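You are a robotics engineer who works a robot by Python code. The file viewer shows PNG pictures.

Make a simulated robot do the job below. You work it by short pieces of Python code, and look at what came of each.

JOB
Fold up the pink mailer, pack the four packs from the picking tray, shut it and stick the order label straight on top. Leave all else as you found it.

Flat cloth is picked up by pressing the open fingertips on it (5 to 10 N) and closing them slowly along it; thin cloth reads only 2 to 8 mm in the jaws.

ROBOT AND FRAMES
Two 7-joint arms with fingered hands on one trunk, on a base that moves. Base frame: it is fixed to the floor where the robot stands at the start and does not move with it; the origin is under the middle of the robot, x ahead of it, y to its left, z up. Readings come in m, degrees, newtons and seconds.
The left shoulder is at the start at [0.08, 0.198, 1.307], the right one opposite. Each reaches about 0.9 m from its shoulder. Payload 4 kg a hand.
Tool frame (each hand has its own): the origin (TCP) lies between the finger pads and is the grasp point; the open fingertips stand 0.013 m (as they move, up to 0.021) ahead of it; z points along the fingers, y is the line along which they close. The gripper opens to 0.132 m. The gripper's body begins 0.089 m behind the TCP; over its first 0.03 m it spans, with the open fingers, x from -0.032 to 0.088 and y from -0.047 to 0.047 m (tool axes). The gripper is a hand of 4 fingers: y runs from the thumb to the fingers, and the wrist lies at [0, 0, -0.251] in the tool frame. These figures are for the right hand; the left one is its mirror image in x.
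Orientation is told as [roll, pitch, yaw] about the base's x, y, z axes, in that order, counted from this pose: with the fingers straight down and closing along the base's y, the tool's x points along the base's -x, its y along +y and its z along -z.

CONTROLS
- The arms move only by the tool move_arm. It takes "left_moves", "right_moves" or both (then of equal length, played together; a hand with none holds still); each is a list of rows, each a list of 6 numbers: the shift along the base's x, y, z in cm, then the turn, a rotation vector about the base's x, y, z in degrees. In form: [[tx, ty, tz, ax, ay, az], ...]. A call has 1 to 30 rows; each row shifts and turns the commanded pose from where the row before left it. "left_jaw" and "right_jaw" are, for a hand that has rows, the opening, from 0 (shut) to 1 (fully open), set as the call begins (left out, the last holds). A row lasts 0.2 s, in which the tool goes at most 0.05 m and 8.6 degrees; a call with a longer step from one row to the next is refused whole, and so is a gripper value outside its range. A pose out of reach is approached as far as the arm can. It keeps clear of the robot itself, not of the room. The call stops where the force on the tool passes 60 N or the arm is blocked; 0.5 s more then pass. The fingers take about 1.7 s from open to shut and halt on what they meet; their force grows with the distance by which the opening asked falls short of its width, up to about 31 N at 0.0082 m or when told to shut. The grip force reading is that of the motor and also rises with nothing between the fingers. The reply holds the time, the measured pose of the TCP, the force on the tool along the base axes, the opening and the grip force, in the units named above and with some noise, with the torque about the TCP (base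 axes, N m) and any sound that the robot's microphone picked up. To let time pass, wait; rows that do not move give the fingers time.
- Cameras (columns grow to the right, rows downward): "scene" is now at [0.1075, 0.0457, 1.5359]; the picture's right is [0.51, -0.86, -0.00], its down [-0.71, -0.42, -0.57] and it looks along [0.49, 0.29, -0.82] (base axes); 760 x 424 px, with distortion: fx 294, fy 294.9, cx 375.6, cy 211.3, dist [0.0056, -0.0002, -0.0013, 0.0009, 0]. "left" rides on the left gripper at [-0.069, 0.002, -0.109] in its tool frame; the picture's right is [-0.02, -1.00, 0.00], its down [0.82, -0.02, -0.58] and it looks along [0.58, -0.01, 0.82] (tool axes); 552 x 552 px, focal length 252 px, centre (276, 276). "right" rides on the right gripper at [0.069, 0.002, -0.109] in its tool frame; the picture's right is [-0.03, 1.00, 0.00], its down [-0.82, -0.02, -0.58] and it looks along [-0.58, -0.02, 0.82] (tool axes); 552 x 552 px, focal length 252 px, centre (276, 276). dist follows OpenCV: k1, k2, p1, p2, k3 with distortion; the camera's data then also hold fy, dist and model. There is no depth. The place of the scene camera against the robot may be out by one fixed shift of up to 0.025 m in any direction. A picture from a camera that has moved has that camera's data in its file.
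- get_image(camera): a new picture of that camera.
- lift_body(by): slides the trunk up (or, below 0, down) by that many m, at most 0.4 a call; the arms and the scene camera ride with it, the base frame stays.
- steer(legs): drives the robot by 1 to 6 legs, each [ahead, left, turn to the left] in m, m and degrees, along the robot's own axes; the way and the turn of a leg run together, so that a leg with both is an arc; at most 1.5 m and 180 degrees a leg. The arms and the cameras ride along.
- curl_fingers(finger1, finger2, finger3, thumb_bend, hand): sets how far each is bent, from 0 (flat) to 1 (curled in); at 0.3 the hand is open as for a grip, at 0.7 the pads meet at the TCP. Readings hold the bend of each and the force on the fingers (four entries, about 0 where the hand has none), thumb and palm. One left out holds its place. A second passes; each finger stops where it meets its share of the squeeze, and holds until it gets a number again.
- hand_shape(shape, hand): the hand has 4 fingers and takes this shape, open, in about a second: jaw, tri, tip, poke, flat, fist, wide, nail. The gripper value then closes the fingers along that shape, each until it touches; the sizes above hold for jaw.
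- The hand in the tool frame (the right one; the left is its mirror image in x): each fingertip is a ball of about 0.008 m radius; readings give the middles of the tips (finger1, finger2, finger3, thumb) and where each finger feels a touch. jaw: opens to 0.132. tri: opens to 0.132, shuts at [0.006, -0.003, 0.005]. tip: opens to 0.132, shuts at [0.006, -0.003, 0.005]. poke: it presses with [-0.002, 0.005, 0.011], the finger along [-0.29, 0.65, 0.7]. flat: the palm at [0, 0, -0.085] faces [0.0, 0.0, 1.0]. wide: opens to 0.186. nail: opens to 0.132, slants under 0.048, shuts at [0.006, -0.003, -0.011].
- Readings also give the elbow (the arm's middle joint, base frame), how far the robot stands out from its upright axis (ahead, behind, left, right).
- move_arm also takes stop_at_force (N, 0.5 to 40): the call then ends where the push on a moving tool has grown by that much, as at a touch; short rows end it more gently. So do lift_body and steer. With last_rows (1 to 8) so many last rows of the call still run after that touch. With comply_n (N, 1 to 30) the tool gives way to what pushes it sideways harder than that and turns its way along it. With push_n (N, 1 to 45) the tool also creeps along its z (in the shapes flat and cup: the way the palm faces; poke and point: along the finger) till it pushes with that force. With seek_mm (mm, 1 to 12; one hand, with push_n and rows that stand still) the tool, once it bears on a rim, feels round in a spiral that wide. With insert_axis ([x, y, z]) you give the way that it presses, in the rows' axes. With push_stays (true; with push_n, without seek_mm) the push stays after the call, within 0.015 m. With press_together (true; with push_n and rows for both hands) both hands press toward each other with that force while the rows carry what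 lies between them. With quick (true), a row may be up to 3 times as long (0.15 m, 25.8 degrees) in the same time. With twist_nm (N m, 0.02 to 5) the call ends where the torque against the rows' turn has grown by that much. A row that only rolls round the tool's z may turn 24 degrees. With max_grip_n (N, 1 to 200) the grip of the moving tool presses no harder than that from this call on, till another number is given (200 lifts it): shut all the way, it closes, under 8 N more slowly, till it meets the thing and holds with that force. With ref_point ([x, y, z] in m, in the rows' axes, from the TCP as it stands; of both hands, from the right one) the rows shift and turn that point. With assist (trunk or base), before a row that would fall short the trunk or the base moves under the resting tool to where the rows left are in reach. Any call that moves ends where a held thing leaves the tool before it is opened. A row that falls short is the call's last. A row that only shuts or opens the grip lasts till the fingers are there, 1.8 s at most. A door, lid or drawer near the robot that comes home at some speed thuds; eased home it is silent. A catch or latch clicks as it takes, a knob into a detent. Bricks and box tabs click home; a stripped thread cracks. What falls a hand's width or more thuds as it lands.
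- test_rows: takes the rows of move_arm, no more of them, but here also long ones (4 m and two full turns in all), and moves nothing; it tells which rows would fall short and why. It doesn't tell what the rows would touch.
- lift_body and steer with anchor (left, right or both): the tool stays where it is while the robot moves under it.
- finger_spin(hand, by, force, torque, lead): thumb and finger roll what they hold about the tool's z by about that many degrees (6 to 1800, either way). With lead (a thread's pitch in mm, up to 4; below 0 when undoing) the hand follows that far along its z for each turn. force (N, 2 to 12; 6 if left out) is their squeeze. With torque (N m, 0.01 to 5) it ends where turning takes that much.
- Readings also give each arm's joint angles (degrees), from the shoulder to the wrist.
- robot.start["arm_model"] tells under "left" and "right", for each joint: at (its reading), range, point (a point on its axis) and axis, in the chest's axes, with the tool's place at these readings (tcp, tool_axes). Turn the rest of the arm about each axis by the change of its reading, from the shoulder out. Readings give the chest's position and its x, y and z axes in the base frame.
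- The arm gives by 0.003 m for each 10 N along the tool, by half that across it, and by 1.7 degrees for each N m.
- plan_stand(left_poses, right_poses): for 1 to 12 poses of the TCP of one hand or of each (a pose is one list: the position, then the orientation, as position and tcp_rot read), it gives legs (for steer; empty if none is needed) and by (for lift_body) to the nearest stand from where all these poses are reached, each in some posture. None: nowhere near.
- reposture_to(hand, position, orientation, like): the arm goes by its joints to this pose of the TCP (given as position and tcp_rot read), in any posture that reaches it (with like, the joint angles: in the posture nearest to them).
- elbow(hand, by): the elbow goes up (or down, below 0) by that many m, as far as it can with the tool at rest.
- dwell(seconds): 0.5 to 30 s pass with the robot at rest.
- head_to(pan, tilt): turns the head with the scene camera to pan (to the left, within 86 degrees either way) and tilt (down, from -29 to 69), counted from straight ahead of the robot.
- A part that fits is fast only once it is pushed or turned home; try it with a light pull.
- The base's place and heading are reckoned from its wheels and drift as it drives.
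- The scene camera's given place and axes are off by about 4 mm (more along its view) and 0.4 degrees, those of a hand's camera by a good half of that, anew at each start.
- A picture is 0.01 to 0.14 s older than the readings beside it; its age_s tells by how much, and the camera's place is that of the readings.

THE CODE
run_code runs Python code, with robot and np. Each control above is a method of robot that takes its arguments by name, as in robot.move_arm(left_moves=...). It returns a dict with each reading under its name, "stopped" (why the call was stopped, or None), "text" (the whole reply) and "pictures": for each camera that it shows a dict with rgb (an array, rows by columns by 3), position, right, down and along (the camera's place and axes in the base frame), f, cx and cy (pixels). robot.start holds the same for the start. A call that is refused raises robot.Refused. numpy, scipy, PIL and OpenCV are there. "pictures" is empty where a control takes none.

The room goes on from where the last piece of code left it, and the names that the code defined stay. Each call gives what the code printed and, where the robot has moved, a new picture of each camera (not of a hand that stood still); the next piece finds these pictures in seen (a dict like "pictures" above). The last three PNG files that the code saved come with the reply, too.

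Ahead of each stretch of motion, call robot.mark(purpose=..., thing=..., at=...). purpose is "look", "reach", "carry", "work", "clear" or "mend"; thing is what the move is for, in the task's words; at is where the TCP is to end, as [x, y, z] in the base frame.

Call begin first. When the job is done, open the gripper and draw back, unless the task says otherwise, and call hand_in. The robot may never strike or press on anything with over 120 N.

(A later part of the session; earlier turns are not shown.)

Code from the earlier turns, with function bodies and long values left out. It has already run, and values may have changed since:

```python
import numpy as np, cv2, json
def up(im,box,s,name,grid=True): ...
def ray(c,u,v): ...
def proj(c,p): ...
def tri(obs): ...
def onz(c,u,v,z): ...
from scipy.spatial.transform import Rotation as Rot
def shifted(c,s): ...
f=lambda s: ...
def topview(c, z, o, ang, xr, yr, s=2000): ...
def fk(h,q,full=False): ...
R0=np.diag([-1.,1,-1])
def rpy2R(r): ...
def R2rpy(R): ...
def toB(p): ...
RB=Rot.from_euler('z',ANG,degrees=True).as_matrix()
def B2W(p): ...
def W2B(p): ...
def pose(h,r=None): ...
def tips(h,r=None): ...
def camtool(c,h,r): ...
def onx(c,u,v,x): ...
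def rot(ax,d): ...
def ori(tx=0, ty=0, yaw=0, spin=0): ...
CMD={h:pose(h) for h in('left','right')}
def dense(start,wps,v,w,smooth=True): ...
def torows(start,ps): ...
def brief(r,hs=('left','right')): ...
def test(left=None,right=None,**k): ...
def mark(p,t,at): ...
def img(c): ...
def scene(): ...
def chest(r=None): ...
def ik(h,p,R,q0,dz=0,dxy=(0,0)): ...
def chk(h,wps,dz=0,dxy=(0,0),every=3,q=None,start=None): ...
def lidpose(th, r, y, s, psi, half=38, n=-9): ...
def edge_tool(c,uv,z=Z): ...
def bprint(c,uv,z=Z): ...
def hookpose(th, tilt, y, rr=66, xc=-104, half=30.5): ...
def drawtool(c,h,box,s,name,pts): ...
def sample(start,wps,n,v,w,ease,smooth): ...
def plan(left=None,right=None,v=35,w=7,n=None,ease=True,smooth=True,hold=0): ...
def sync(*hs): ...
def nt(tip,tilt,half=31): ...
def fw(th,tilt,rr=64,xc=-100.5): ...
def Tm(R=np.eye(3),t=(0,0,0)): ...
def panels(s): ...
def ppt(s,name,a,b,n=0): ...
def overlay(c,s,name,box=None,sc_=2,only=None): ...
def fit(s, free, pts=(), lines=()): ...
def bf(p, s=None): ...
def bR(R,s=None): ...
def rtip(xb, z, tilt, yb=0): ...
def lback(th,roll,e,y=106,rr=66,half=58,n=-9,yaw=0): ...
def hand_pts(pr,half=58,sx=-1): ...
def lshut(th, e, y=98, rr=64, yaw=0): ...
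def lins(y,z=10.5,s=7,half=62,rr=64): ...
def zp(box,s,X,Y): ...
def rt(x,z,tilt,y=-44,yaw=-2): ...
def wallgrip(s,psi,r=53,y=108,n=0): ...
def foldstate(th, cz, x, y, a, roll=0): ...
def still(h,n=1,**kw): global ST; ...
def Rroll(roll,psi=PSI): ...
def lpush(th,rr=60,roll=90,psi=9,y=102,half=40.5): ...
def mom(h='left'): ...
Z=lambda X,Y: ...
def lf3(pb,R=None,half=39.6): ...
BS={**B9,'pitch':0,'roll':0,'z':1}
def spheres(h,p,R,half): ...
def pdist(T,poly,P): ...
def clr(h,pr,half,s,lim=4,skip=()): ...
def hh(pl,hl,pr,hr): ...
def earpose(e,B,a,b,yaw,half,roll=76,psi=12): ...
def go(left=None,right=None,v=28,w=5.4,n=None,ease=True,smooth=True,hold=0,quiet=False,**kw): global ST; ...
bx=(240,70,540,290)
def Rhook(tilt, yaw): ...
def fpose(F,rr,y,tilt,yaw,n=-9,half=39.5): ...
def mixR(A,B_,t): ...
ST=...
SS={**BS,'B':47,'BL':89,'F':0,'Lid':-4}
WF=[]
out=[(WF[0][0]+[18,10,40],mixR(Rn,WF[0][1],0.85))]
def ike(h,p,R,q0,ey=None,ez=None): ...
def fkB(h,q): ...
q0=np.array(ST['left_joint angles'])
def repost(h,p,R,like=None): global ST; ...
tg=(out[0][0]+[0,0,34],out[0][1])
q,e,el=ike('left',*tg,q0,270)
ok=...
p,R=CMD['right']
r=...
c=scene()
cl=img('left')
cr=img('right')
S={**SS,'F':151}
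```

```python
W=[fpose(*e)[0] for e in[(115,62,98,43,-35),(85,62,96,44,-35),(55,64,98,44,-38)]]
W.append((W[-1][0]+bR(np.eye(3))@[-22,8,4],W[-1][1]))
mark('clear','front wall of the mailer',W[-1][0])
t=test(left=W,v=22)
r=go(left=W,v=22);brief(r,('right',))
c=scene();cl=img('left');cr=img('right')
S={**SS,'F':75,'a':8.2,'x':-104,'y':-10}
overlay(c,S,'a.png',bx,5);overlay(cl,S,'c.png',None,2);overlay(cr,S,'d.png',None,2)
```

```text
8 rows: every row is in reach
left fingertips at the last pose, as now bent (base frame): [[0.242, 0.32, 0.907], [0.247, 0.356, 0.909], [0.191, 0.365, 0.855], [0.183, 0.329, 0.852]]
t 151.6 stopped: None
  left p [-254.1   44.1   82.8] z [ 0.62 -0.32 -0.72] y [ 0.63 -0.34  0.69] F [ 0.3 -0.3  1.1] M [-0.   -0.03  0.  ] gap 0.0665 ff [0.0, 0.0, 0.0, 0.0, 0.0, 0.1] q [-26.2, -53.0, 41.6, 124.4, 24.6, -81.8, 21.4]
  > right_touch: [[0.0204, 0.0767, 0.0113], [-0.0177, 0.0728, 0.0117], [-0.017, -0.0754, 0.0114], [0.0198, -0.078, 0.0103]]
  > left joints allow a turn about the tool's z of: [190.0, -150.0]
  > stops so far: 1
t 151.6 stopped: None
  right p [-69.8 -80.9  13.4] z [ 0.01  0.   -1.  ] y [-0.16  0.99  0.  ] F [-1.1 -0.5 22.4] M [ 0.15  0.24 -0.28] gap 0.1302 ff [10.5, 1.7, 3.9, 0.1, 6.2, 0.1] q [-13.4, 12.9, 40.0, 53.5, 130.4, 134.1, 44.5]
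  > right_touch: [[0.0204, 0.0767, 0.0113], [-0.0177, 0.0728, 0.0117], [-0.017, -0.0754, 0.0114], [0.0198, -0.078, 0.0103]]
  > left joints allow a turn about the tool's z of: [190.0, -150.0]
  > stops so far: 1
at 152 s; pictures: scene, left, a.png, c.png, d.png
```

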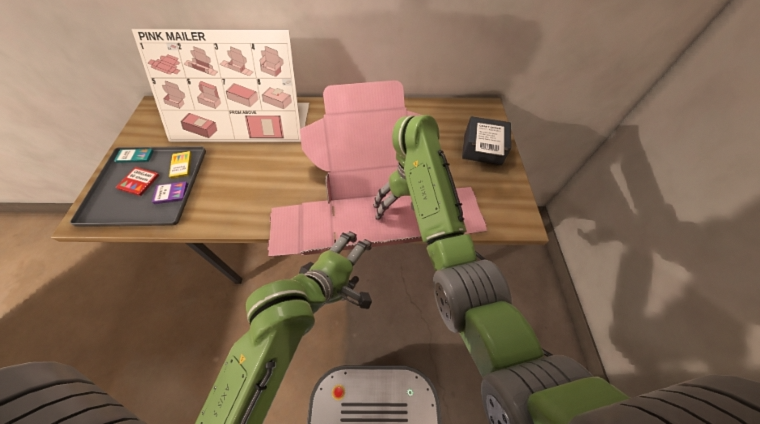

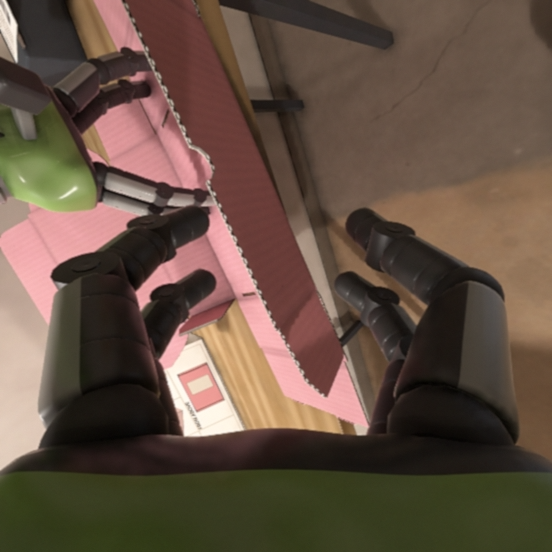

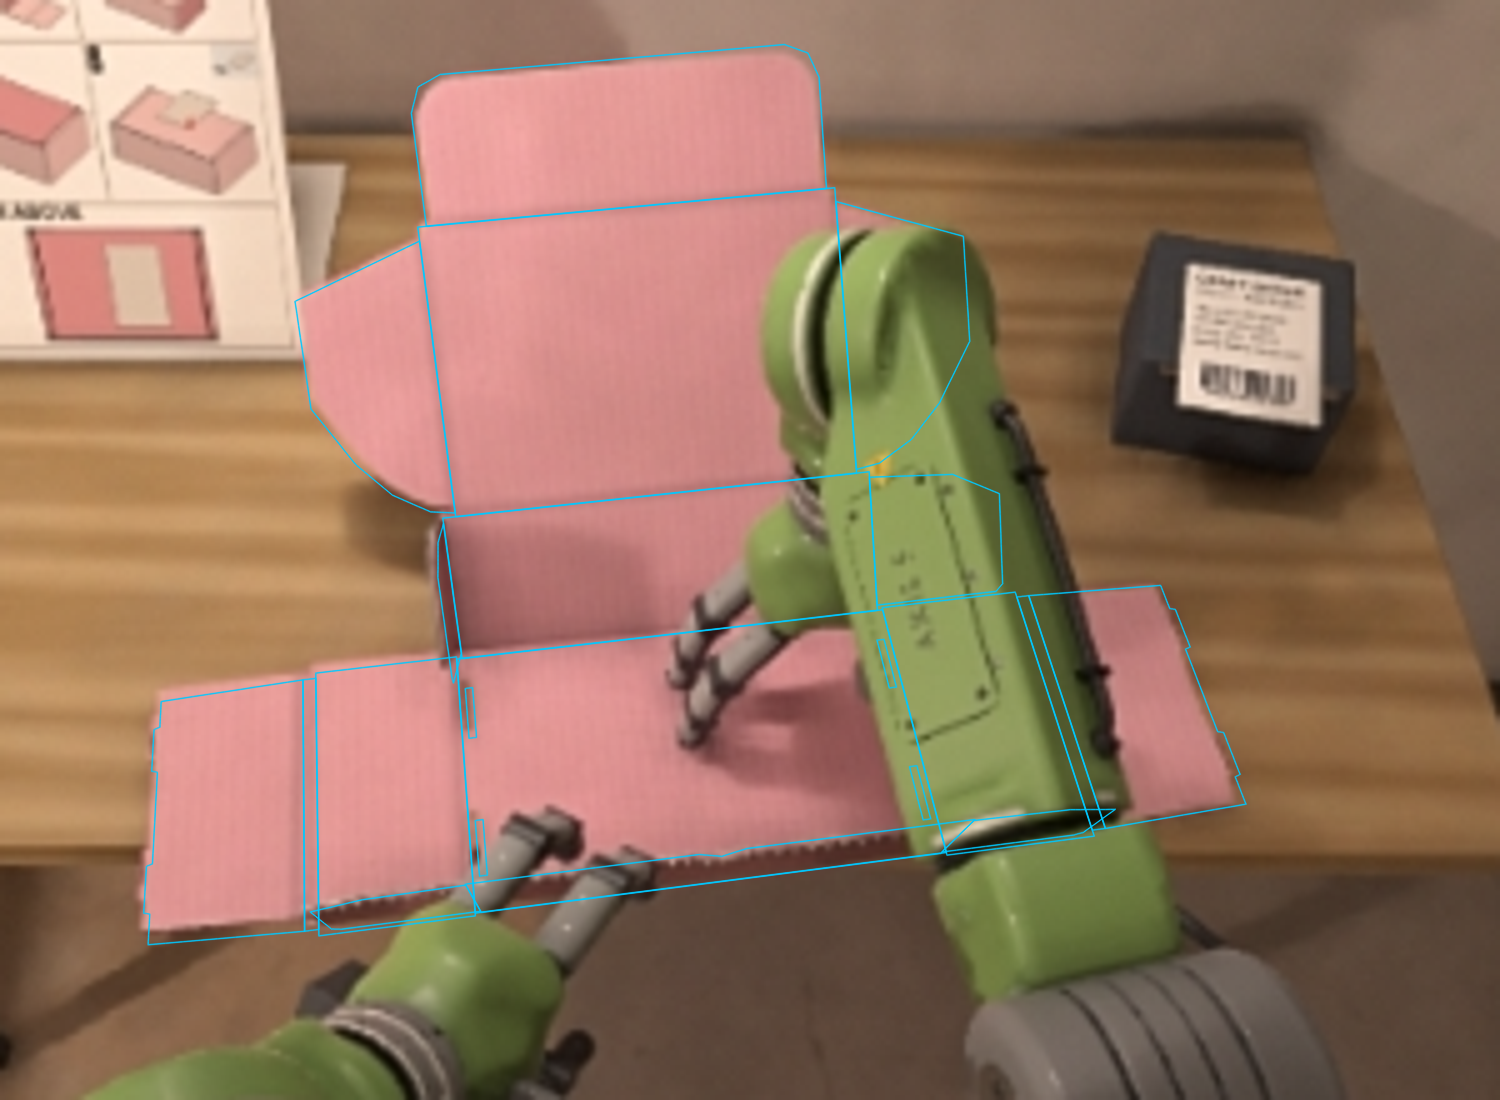

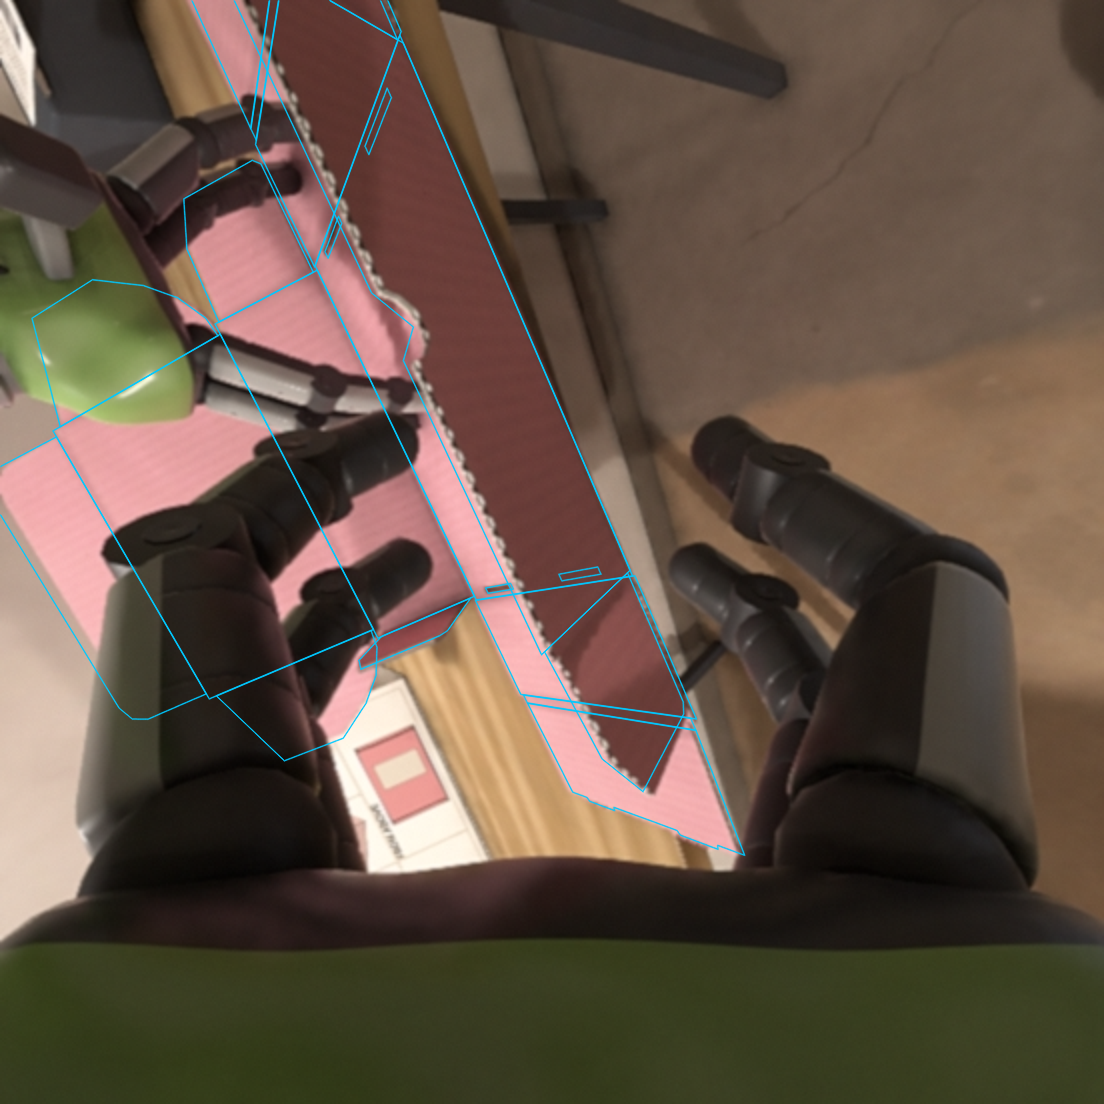

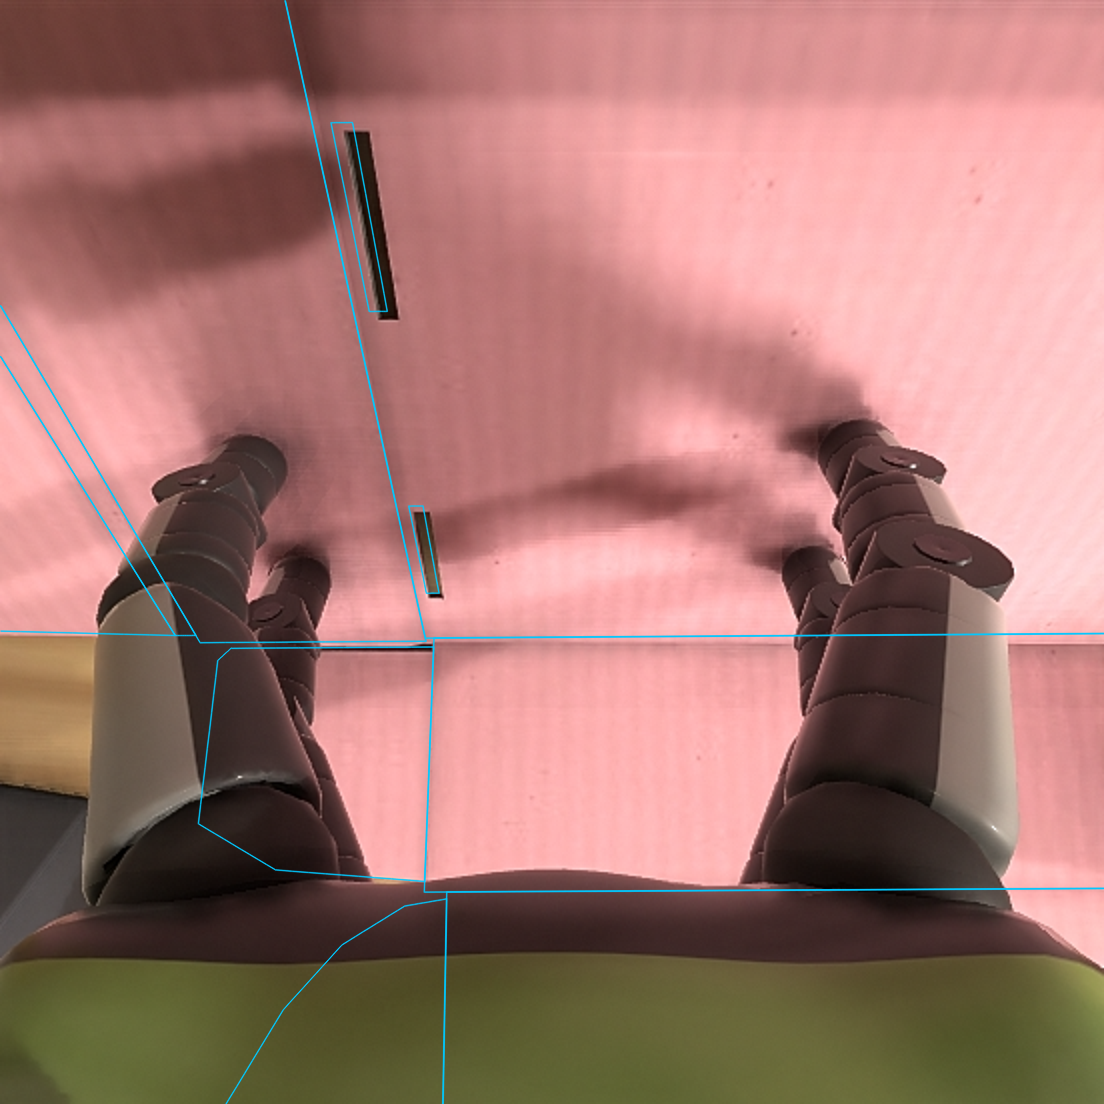

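```python
mark('reach','left front ear of the mailer',pose('left')[0]+[0,130,0])
r=robot.steer(legs=[[0,0.13,0]],anchor='right');ST=r;brief(r);print(r['robot x, y, heading']);sync('left','right')
c=scene();cl=img('left');cr=img('right')
bx=(290,70,590,290)
S={**SS,'F':71,'a':8.5,'x':-102.5,'y':-8.5}
overlay(c,S,'a.png',bx,5);overlay(cl,S,'c.png',None,2);overlay(cr,S,'d.png',None,2)
```

```text
t 155.0 stopped: None
  left p [-253.9  175.7   82.4] z [ 0.62 -0.32 -0.72] y [ 0.63 -0.34  0.69] F [-0.6 -0.3  0.4] M [-0.01  0.03 -0.01] gap 0.0665 ff [0.0, 0.0, 0.0, 0.0, 0.1, 0.0] q [-26.2, -53.0, 41.7, 124.4, 24.6, -82.0, 21.5]
  right p [-70.7 -81.1  14.3] z [ 0.01 -0.   -1.  ] y [-0.16  0.99 -0.  ] F [ 0.6  0.6 23.1] M [ 0.13  0.34 -0.19] gap 0.1312 ff [10.3, 2.6, 1.7, 0.0, 8.5, 0.1] q [1.7, 8.6, 44.1, 54.2, 129.4, 135.3, 28.3]
  > right_touch: [[0.0205, 0.0783, 0.012], [-0.0179, 0.0735, 0.0107], [-0.0182, -0.0742, 0.0119], [0.0202, -0.0784, 0.0115]]
  > stops so far: 1
[-0.1767, 0.301, 19.0]
at 155 s; pictures: scene, left, a.png, c.png, d.png
```

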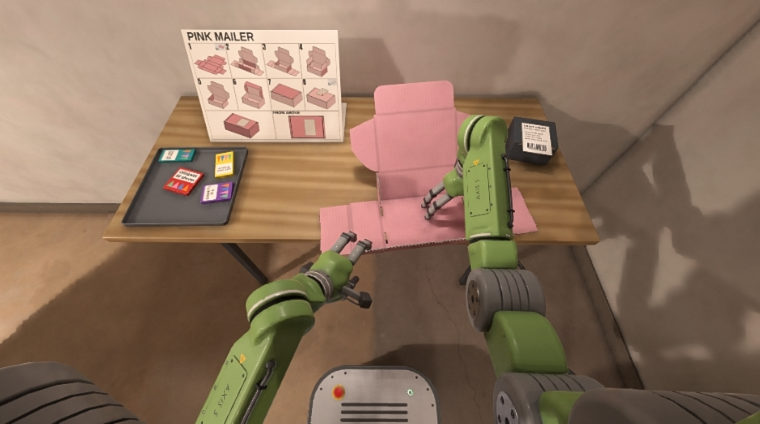

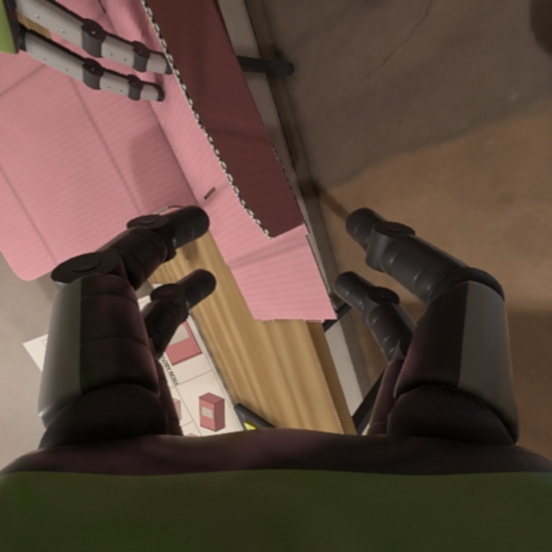

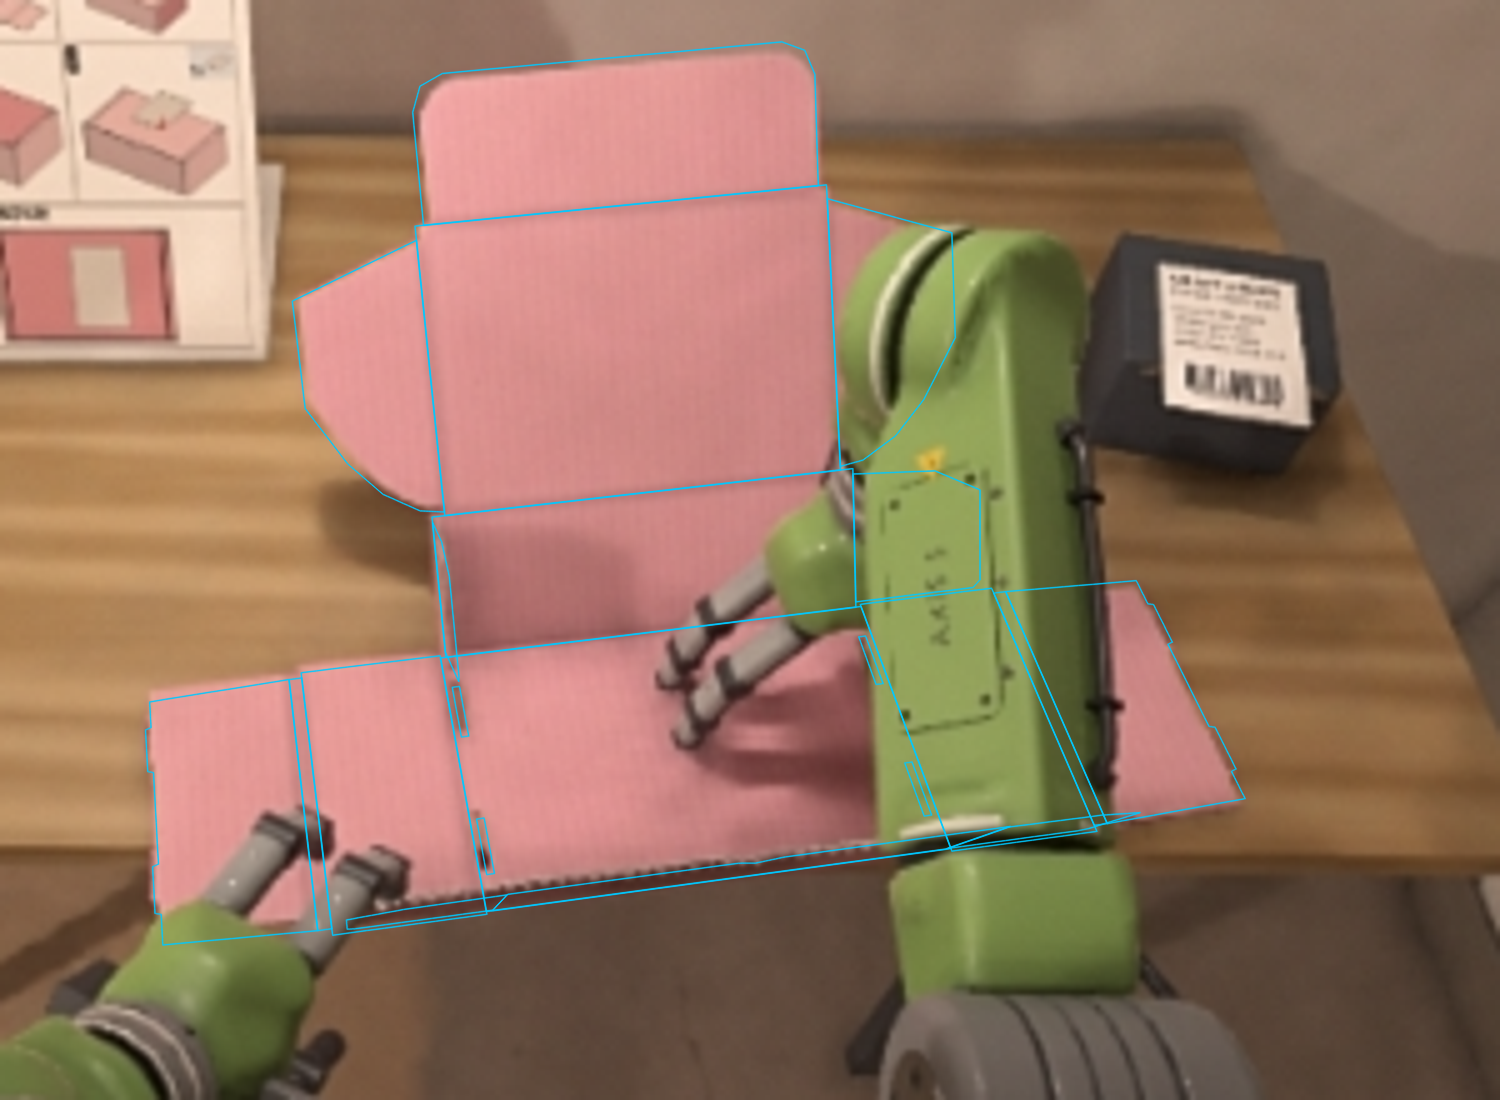

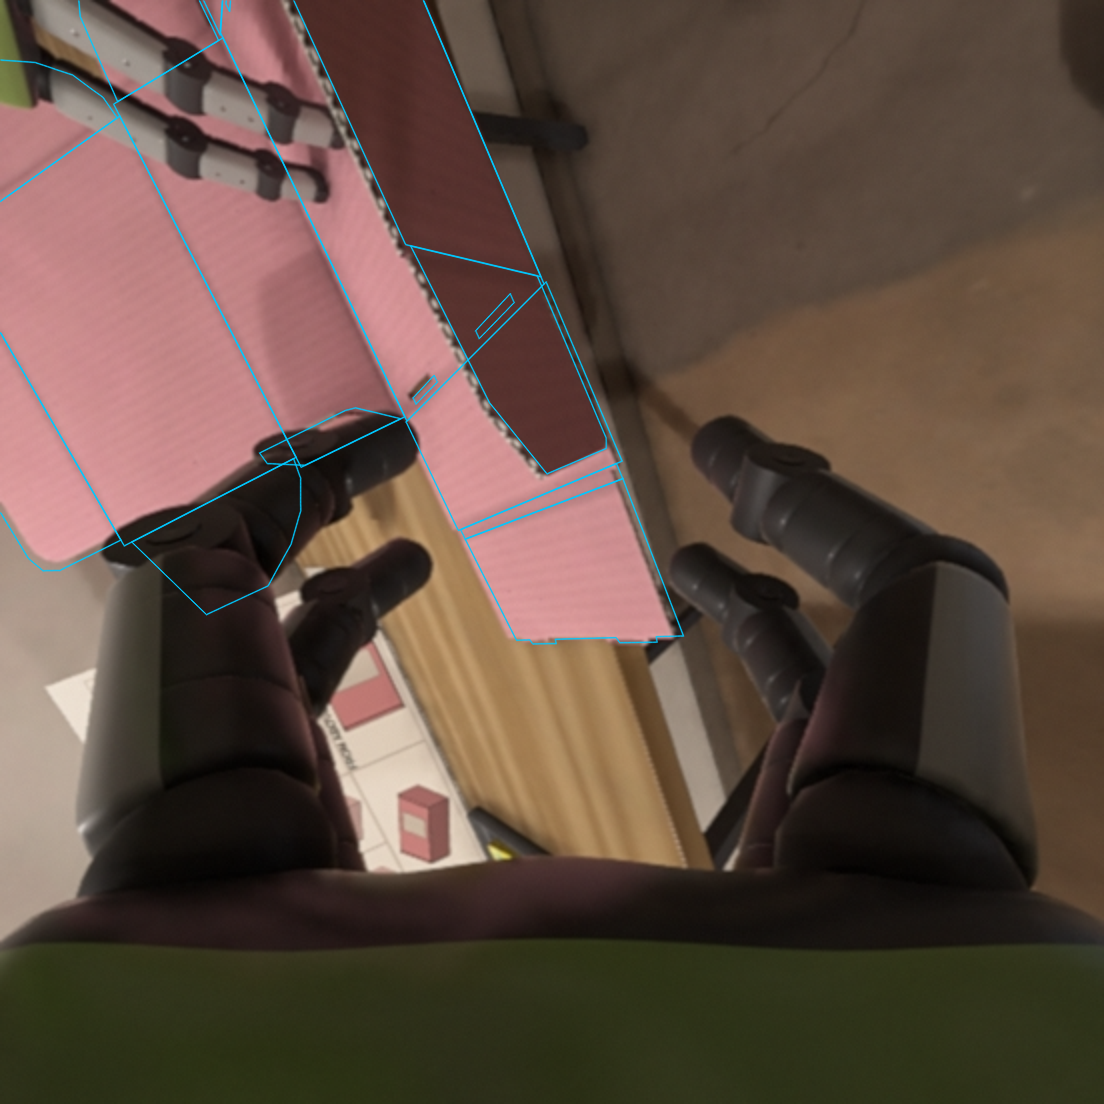

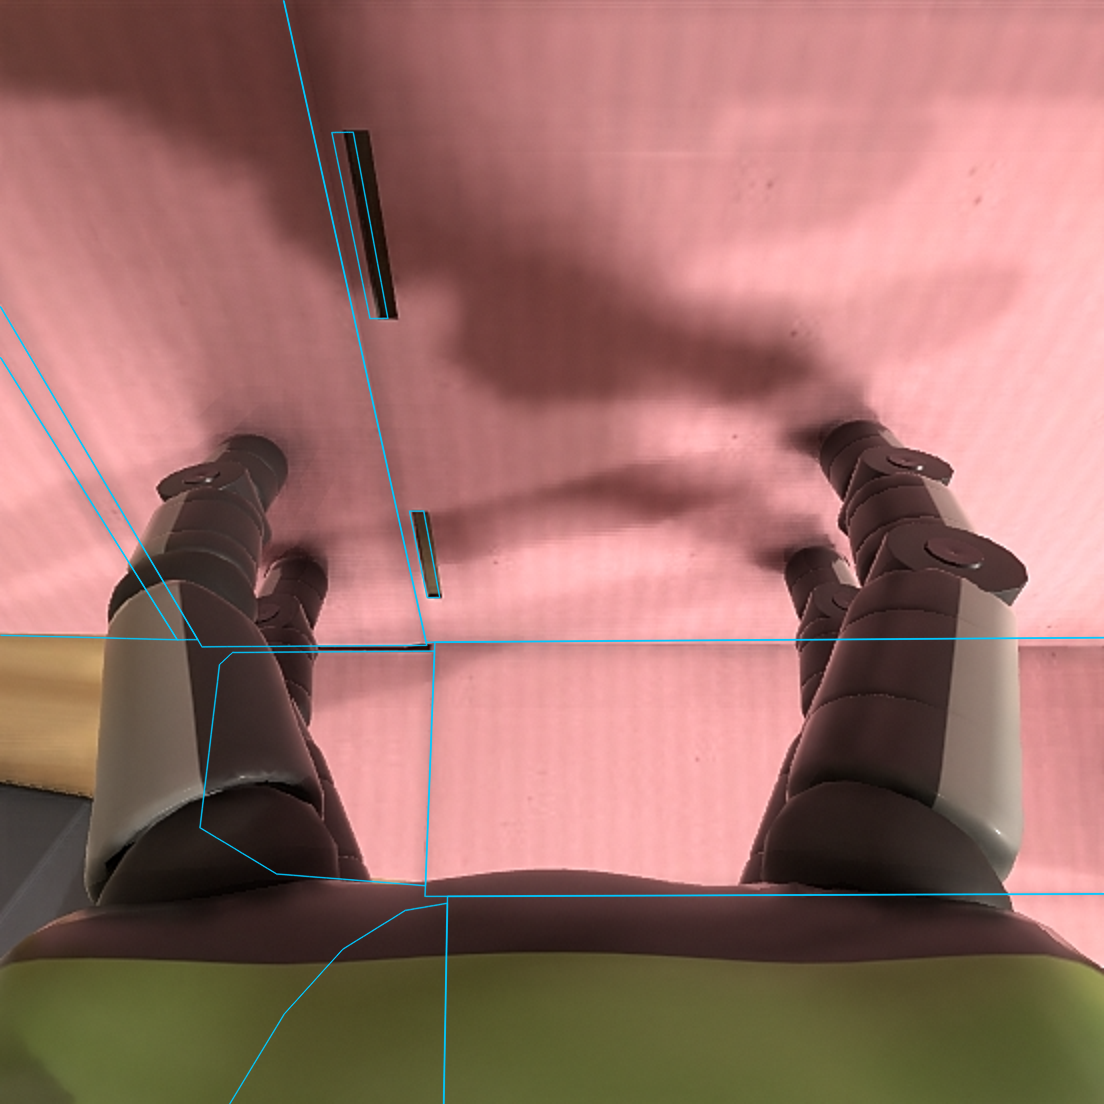

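```python
BS={**BS,'a':8.5,'x':-102.5,'y':-8.0}
SS={**BS,'B':47,'BL':89,'F':71,'Lid':-4}
def fear(e,F,a,b,yaw,roll,psi,f=1,half=41,n=-9):
    s={**SS,'F':F,'FL':e};R=bR(rot('z',yaw)@Rroll(roll,psi))
    return (ppt(s,'FL',-a,b,n)-R@np.array([-18.2 if f==1 else 18.2,half,5]),R),s
EP=[(0,71,24,60,40,112,42,2,41,-26),(0,71,24,60,38,110,42,2,41,-12),(30,78,22,62,30,106,42,2),(60,76,42,48,20,104,44),(90,71,42,53,8,104,46),(120,66,40,55,-4,108,48),(140,63,40,55,-12,112,48),(160,60,40,55,-18,115,48)]
WE=[]
for e in EP:
    pr,s=fear(*e);WE.append(pr);print(e[0],pr[0].round(0),clr('left',pr,41,s),hh(pr,41,pose('right'),74))
w0=(WE[0][0]+[-4,8,34],mixR(CMD['left'][1],WE[0][1],0.6))
for pr in sample(CMD['left'],[w0,WE[0]],8,25,6,False,True): print(pr[0].round(0),clr('left',pr,41,SS))
q=chk('left',[w0]+WE);t=test(left=[w0]+WE,v=22,w=6)
```

```text
0 [-260.  113.   16.] {'f1m|FL-': 4, 'f1d|FL-': 1, 'f1T|FL-': 1} ('f1T', 'f1d', 169)
0 [-248.  115.   22.] {'f1m|FL-': -2, 'f1m|FL+': -8, 'f1d|FL+': -7, 'f1T|FL+': -6, 'f2d|FL-': 2, 'f2T|FL-': 3} ('f1T', 'f1d', 163)
30 [-216.  123.   32.] {'f1m|FL-': 1, 'f1m|FL+': -5, 'f1d|FL+': -5, 'f1T|FL+': 4, 'f2d|FL-': 2, 'f2T|FL-': 0} ('f1T', 'f1d', 147)
60 [-216.  128.   31.] {'f1d|FL-': 3, 'f1T|FL-': 0} ('f1T', 'f1d', 144)
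90 [-202.  116.   39.] {'f1d|FL-': 4, 'f1T|FL-': 0} ('f1T', 'f1d', 121)
120 [-200.   96.   38.] {'f1T|FL-': 0} ('f1T', 'f1m', 96)
140 [-205.   83.   33.] {'f1T|FL-': 0} ('f1T', 'f1m', 87)
160 [-216.   71.   24.] {'f1T|FL-': 0} ('f1T', 'f1m', 87)
[-258.  160.   77.] {}
[-260.  145.   71.] {}
[-263.  134.   64.] {}
[-264.  125.   56.] {'f2d|FL+': 4, 'f2T|FL-': -2}
[-264.  120.   48.] {'f1T|FL-': 1, 'f2d|FL-': -2, 'f2T|FL-': -3}
[-263.  116.   38.] {'f1d|FL-': -2, 'f1T|FL-': -3, 'f2d|FL-': 3, 'f2T|FL-': 4}
[-262.  114.   27.] {'f1d|FL-': -1, 'f1T|FL-': -1}
[-260.  113.   16.] {'f1m|FL-': 4, 'f1d|FL-': 1, 'f1T|FL-': 1}
0 [-257.  164.   79.] [-30. -53.  41. 123.  21. -80.  30.]  elb [-671.  393.  176.] wr [-413.  247.  257.]
3 [-262.  136.   65.] [-40. -51.  39. 121.  11. -74.  56.]  elb [-657.  412.  173.] wr [-426.  220.  236.]
6 [-264.  120.   48.] [-46. -49.  36. 118.   2. -69.  80.]  elb [-647.  421.  168.] wr [-435.  203.  212.]
9 [-262.  113.   21.] [-50. -47.  32. 114.  -7. -64. 103.]  elb [-640.  426.  163.] wr [-441.  193.  179.]
12 [-221.  121.   31.] [-29. -42.  33. 113.  22. -63.  78.]  elb [-646.  378.  154.] wr [-380.  230.  192.]
15 [-211.  125.   34.] [-14. -36.  37. 107.  54. -84.  55.]  elb [-615.  342.  146.] wr [-321.  272.  206.]
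18 [-200.   99.   38.] [-13. -27.  38.  99.  64. -97.  46.]  elb [-564.  330.  143.] wr [-273.  261.  215.]
21 [-216.   71.   24.] [-15. -24.  35.  96.  70. -97.  28.]  elb [-558.  328.  138.] wr [-266.  250.  193.]
24 rows: every row is in reach
left fingertips at the last pose, as now bent (base frame): [[0.275, 0.37, 0.849], [0.281, 0.399, 0.828], [0.207, 0.387, 0.794], [0.202, 0.358, 0.816]]
at 155 s; pictures: scene
```

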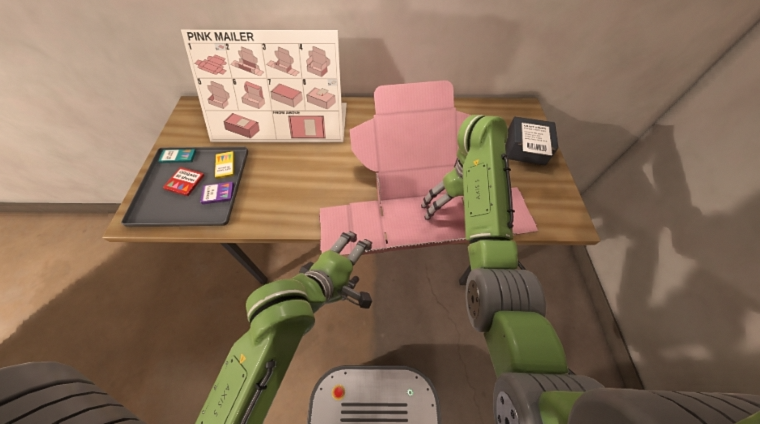

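```python
EP=[(0,71,50,52,40,112,42,1,41,-27),(8,74,48,52,37,110,42),(32,78,46,53,30,106,43),(60,76,44,53,20,104,44),(90,71,43,54,8,104,46),(120,66,42,55,-4,108,48),(140,63,42,55,-12,112,48),(162,60,42,55,-18,115,48)]
WE=[]
for e in EP:
    pr,s=fear(*e);WE.append(pr);print(e[0],pr[0].round(0),clr('left',pr,41,s),hh(pr,41,pose('right'),74))
w0=(WE[0][0]+[-8,10,34],mixR(CMD['left'][1],WE[0][1],0.65))
bad=False
for pr in sample(CMD['left'],[w0,WE[0]],8,25,6,False,True):
    cc=clr('left',pr,41,SS,3);print(pr[0].round(0),cc);bad|=bool(cc)
t=test(left=[w0]+WE,v=22,w=6)
if not bad and 'every row' in t['text']:
    mark('reach','left front ear of the mailer',WE[0][0])
    r=go(left=[w0,WE[0]],v=22,w=6);brief(r,('right',))
```

```text
0 [-280.  127.   15.] {} ('f1T', 'f1d', 193)
8 [-254.  133.   23.] {'f1d|FL-': 1, 'f1T|FL-': 0} ('f1T', 'f1d', 180)
32 [-232.  137.   29.] {'f1d|FL-': 2, 'f1T|FL-': 0} ('f1T', 'f1d', 167)
60 [-213.  132.   34.] {'f1d|FL-': 3, 'f1T|FL-': 0} ('f1T', 'f1d', 146)
90 [-201.  116.   41.] {'f1d|FL-': 4, 'f1T|FL-': 0} ('f1T', 'f1m', 121)
120 [-200.   96.   40.] {'f1T|FL-': 0} ('f1T', 'f1m', 97)
140 [-206.   83.   34.] {'f1T|FL-': 0} ('f1T', 'f1m', 88)
162 [-218.   70.   25.] {'f1T|FL-': 0} ('f1T', 'f1m', 89)
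[-265.  166.   79.] {}
[-275.  158.   73.] {}
[-281.  150.   67.] {}
[-286.  143.   59.] {}
[-288.  138.   50.] {}
[-287.  133.   41.] {}
[-284.  130.   28.] {}
[-280.  127.   15.] {}
24 rows: every row is in reach
left fingertips at the last pose, as now bent (base frame): [[0.273, 0.368, 0.85], [0.279, 0.397, 0.829], [0.206, 0.385, 0.794], [0.2, 0.356, 0.817]]
t 158.7 stopped: None
  left p [-280.6  126.1   16.4] z [ 0.72 -0.3  -0.62] y [0.62 0.69 0.37] F [-0.4 -0.4  0.3] M [ 0.03 -0.02 -0.02] gap 0.0665 ff [0.0, 0.0, 0.0, 0.0, 0.0, 0.0] q [-53.6, -49.4, 29.3, 117.9, -12.2, -63.5, 117.0]
  > right_touch: [[0.0176, 0.0741, 0.0119], [-0.0177, 0.0734, 0.0117], [-0.0179, -0.0733, 0.0117], [0.0176, -0.0739, 0.0119]]
  > left joints allow a turn about the tool's z of: [290.0, -50.0]
  > stops so far: 1
t 158.7 stopped: None
  right p [-69.  -81.   15.3] z [ 0.01  0.   -1.  ] y [-0.16  0.99 -0.  ] F [-0.1  1.3  4.1] M [ 0.09 -0.    0.02] gap 0.1312 ff [1.0, 1.5, 0.6, 0.0, 1.2, 0.0] q [1.8, 7.8, 46.9, 52.3, 129.4, 135.5, 28.2]
  > right_touch: [[0.0176, 0.0741, 0.0119], [-0.0177, 0.0734, 0.0117], [-0.0179, -0.0733, 0.0117], [0.0176, -0.0739, 0.0119]]
  > left joints allow a turn about the tool's z of: [290.0, -50.0]
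  > stops so far: 1
at 159 s; pictures: scene, left
```

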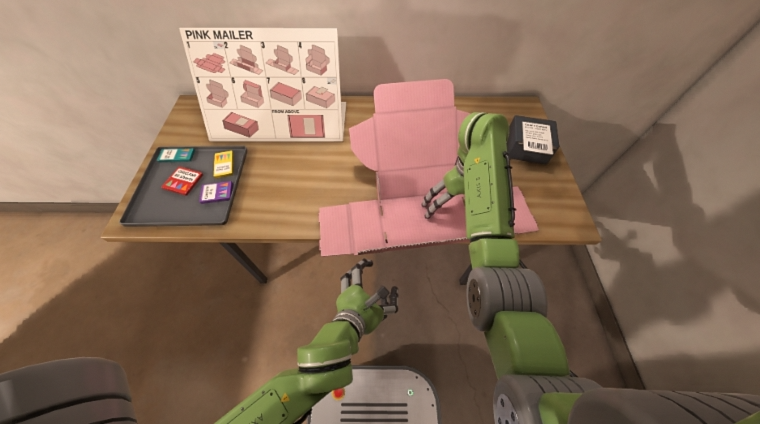

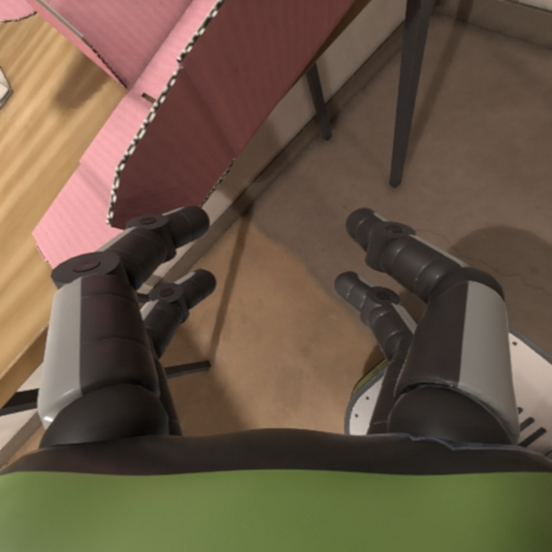

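```python
sync('right');p,R=CMD['right']
mark('work','left front ear of the mailer',WE[-1][0])
r=go(left=[((WE[0][0]+WE[1][0])/2,WE[1][1])],right=[(p+[-1,0,-10],R)],n=2,quiet=True)
r=go(left=WE[1:],v=16,w=6,hold=1);brief(r,('right',))
c=scene();cl=img('left')
S={**SS,'F':60,'FL':162}
overlay(c,S,'a.png',bx,5);overlay(cl,S,'c.png',None,2)
```

```text
t 163.6 stopped: None
  left p [-218.4   70.3   26.7] z [ 0.2  -0.71 -0.68] y [ 0.9  -0.15  0.42] F [0.4 0.6 1.2] M [0.02 0.03 0.03] gap 0.0663 ff [0.6, 0.1, 0.0, 0.1, 0.0, 0.0] q [-15.6, -26.0, 37.9, 95.6, 69.0, -96.7, 29.0]
  > left_touch: [[-0.0202, 0.0354, 0.0083], -, -, -]
  > right_touch: [[0.0197, 0.0766, 0.0111], [-0.0185, 0.0758, 0.0114], [-0.0183, -0.0743, 0.0127], [0.0198, -0.0767, 0.0106]]
  > left joints allow a turn about the tool's z of: [200.0, -150.0]
  > stops so far: 1
t 163.6 stopped: None
  right p [-69.  -81.2  15.1] z [ 0.01 -0.   -1.  ] y [-0.16  0.99 -0.  ] F [-3.  -0.4 20.2] M [ 0.03  0.08 -0.1 ] gap 0.1312 ff [3.6, 7.0, 2.6, 0.1, 7.4, 0.1] q [1.7, 8.1, 46.2, 52.6, 129.9, 134.7, 28.8]
  > left_touch: [[-0.0202, 0.0354, 0.0083], -, -, -]
  > right_touch: [[0.0197, 0.0766, 0.0111], [-0.0185, 0.0758, 0.0114], [-0.0183, -0.0743, 0.0127], [0.0198, -0.0767, 0.0106]]
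  > left joints allow a turn about the tool's z of: [200.0, -150.0]
  > stops so far: 1
at 164 s; pictures: scene, left, a.png, c.png
```

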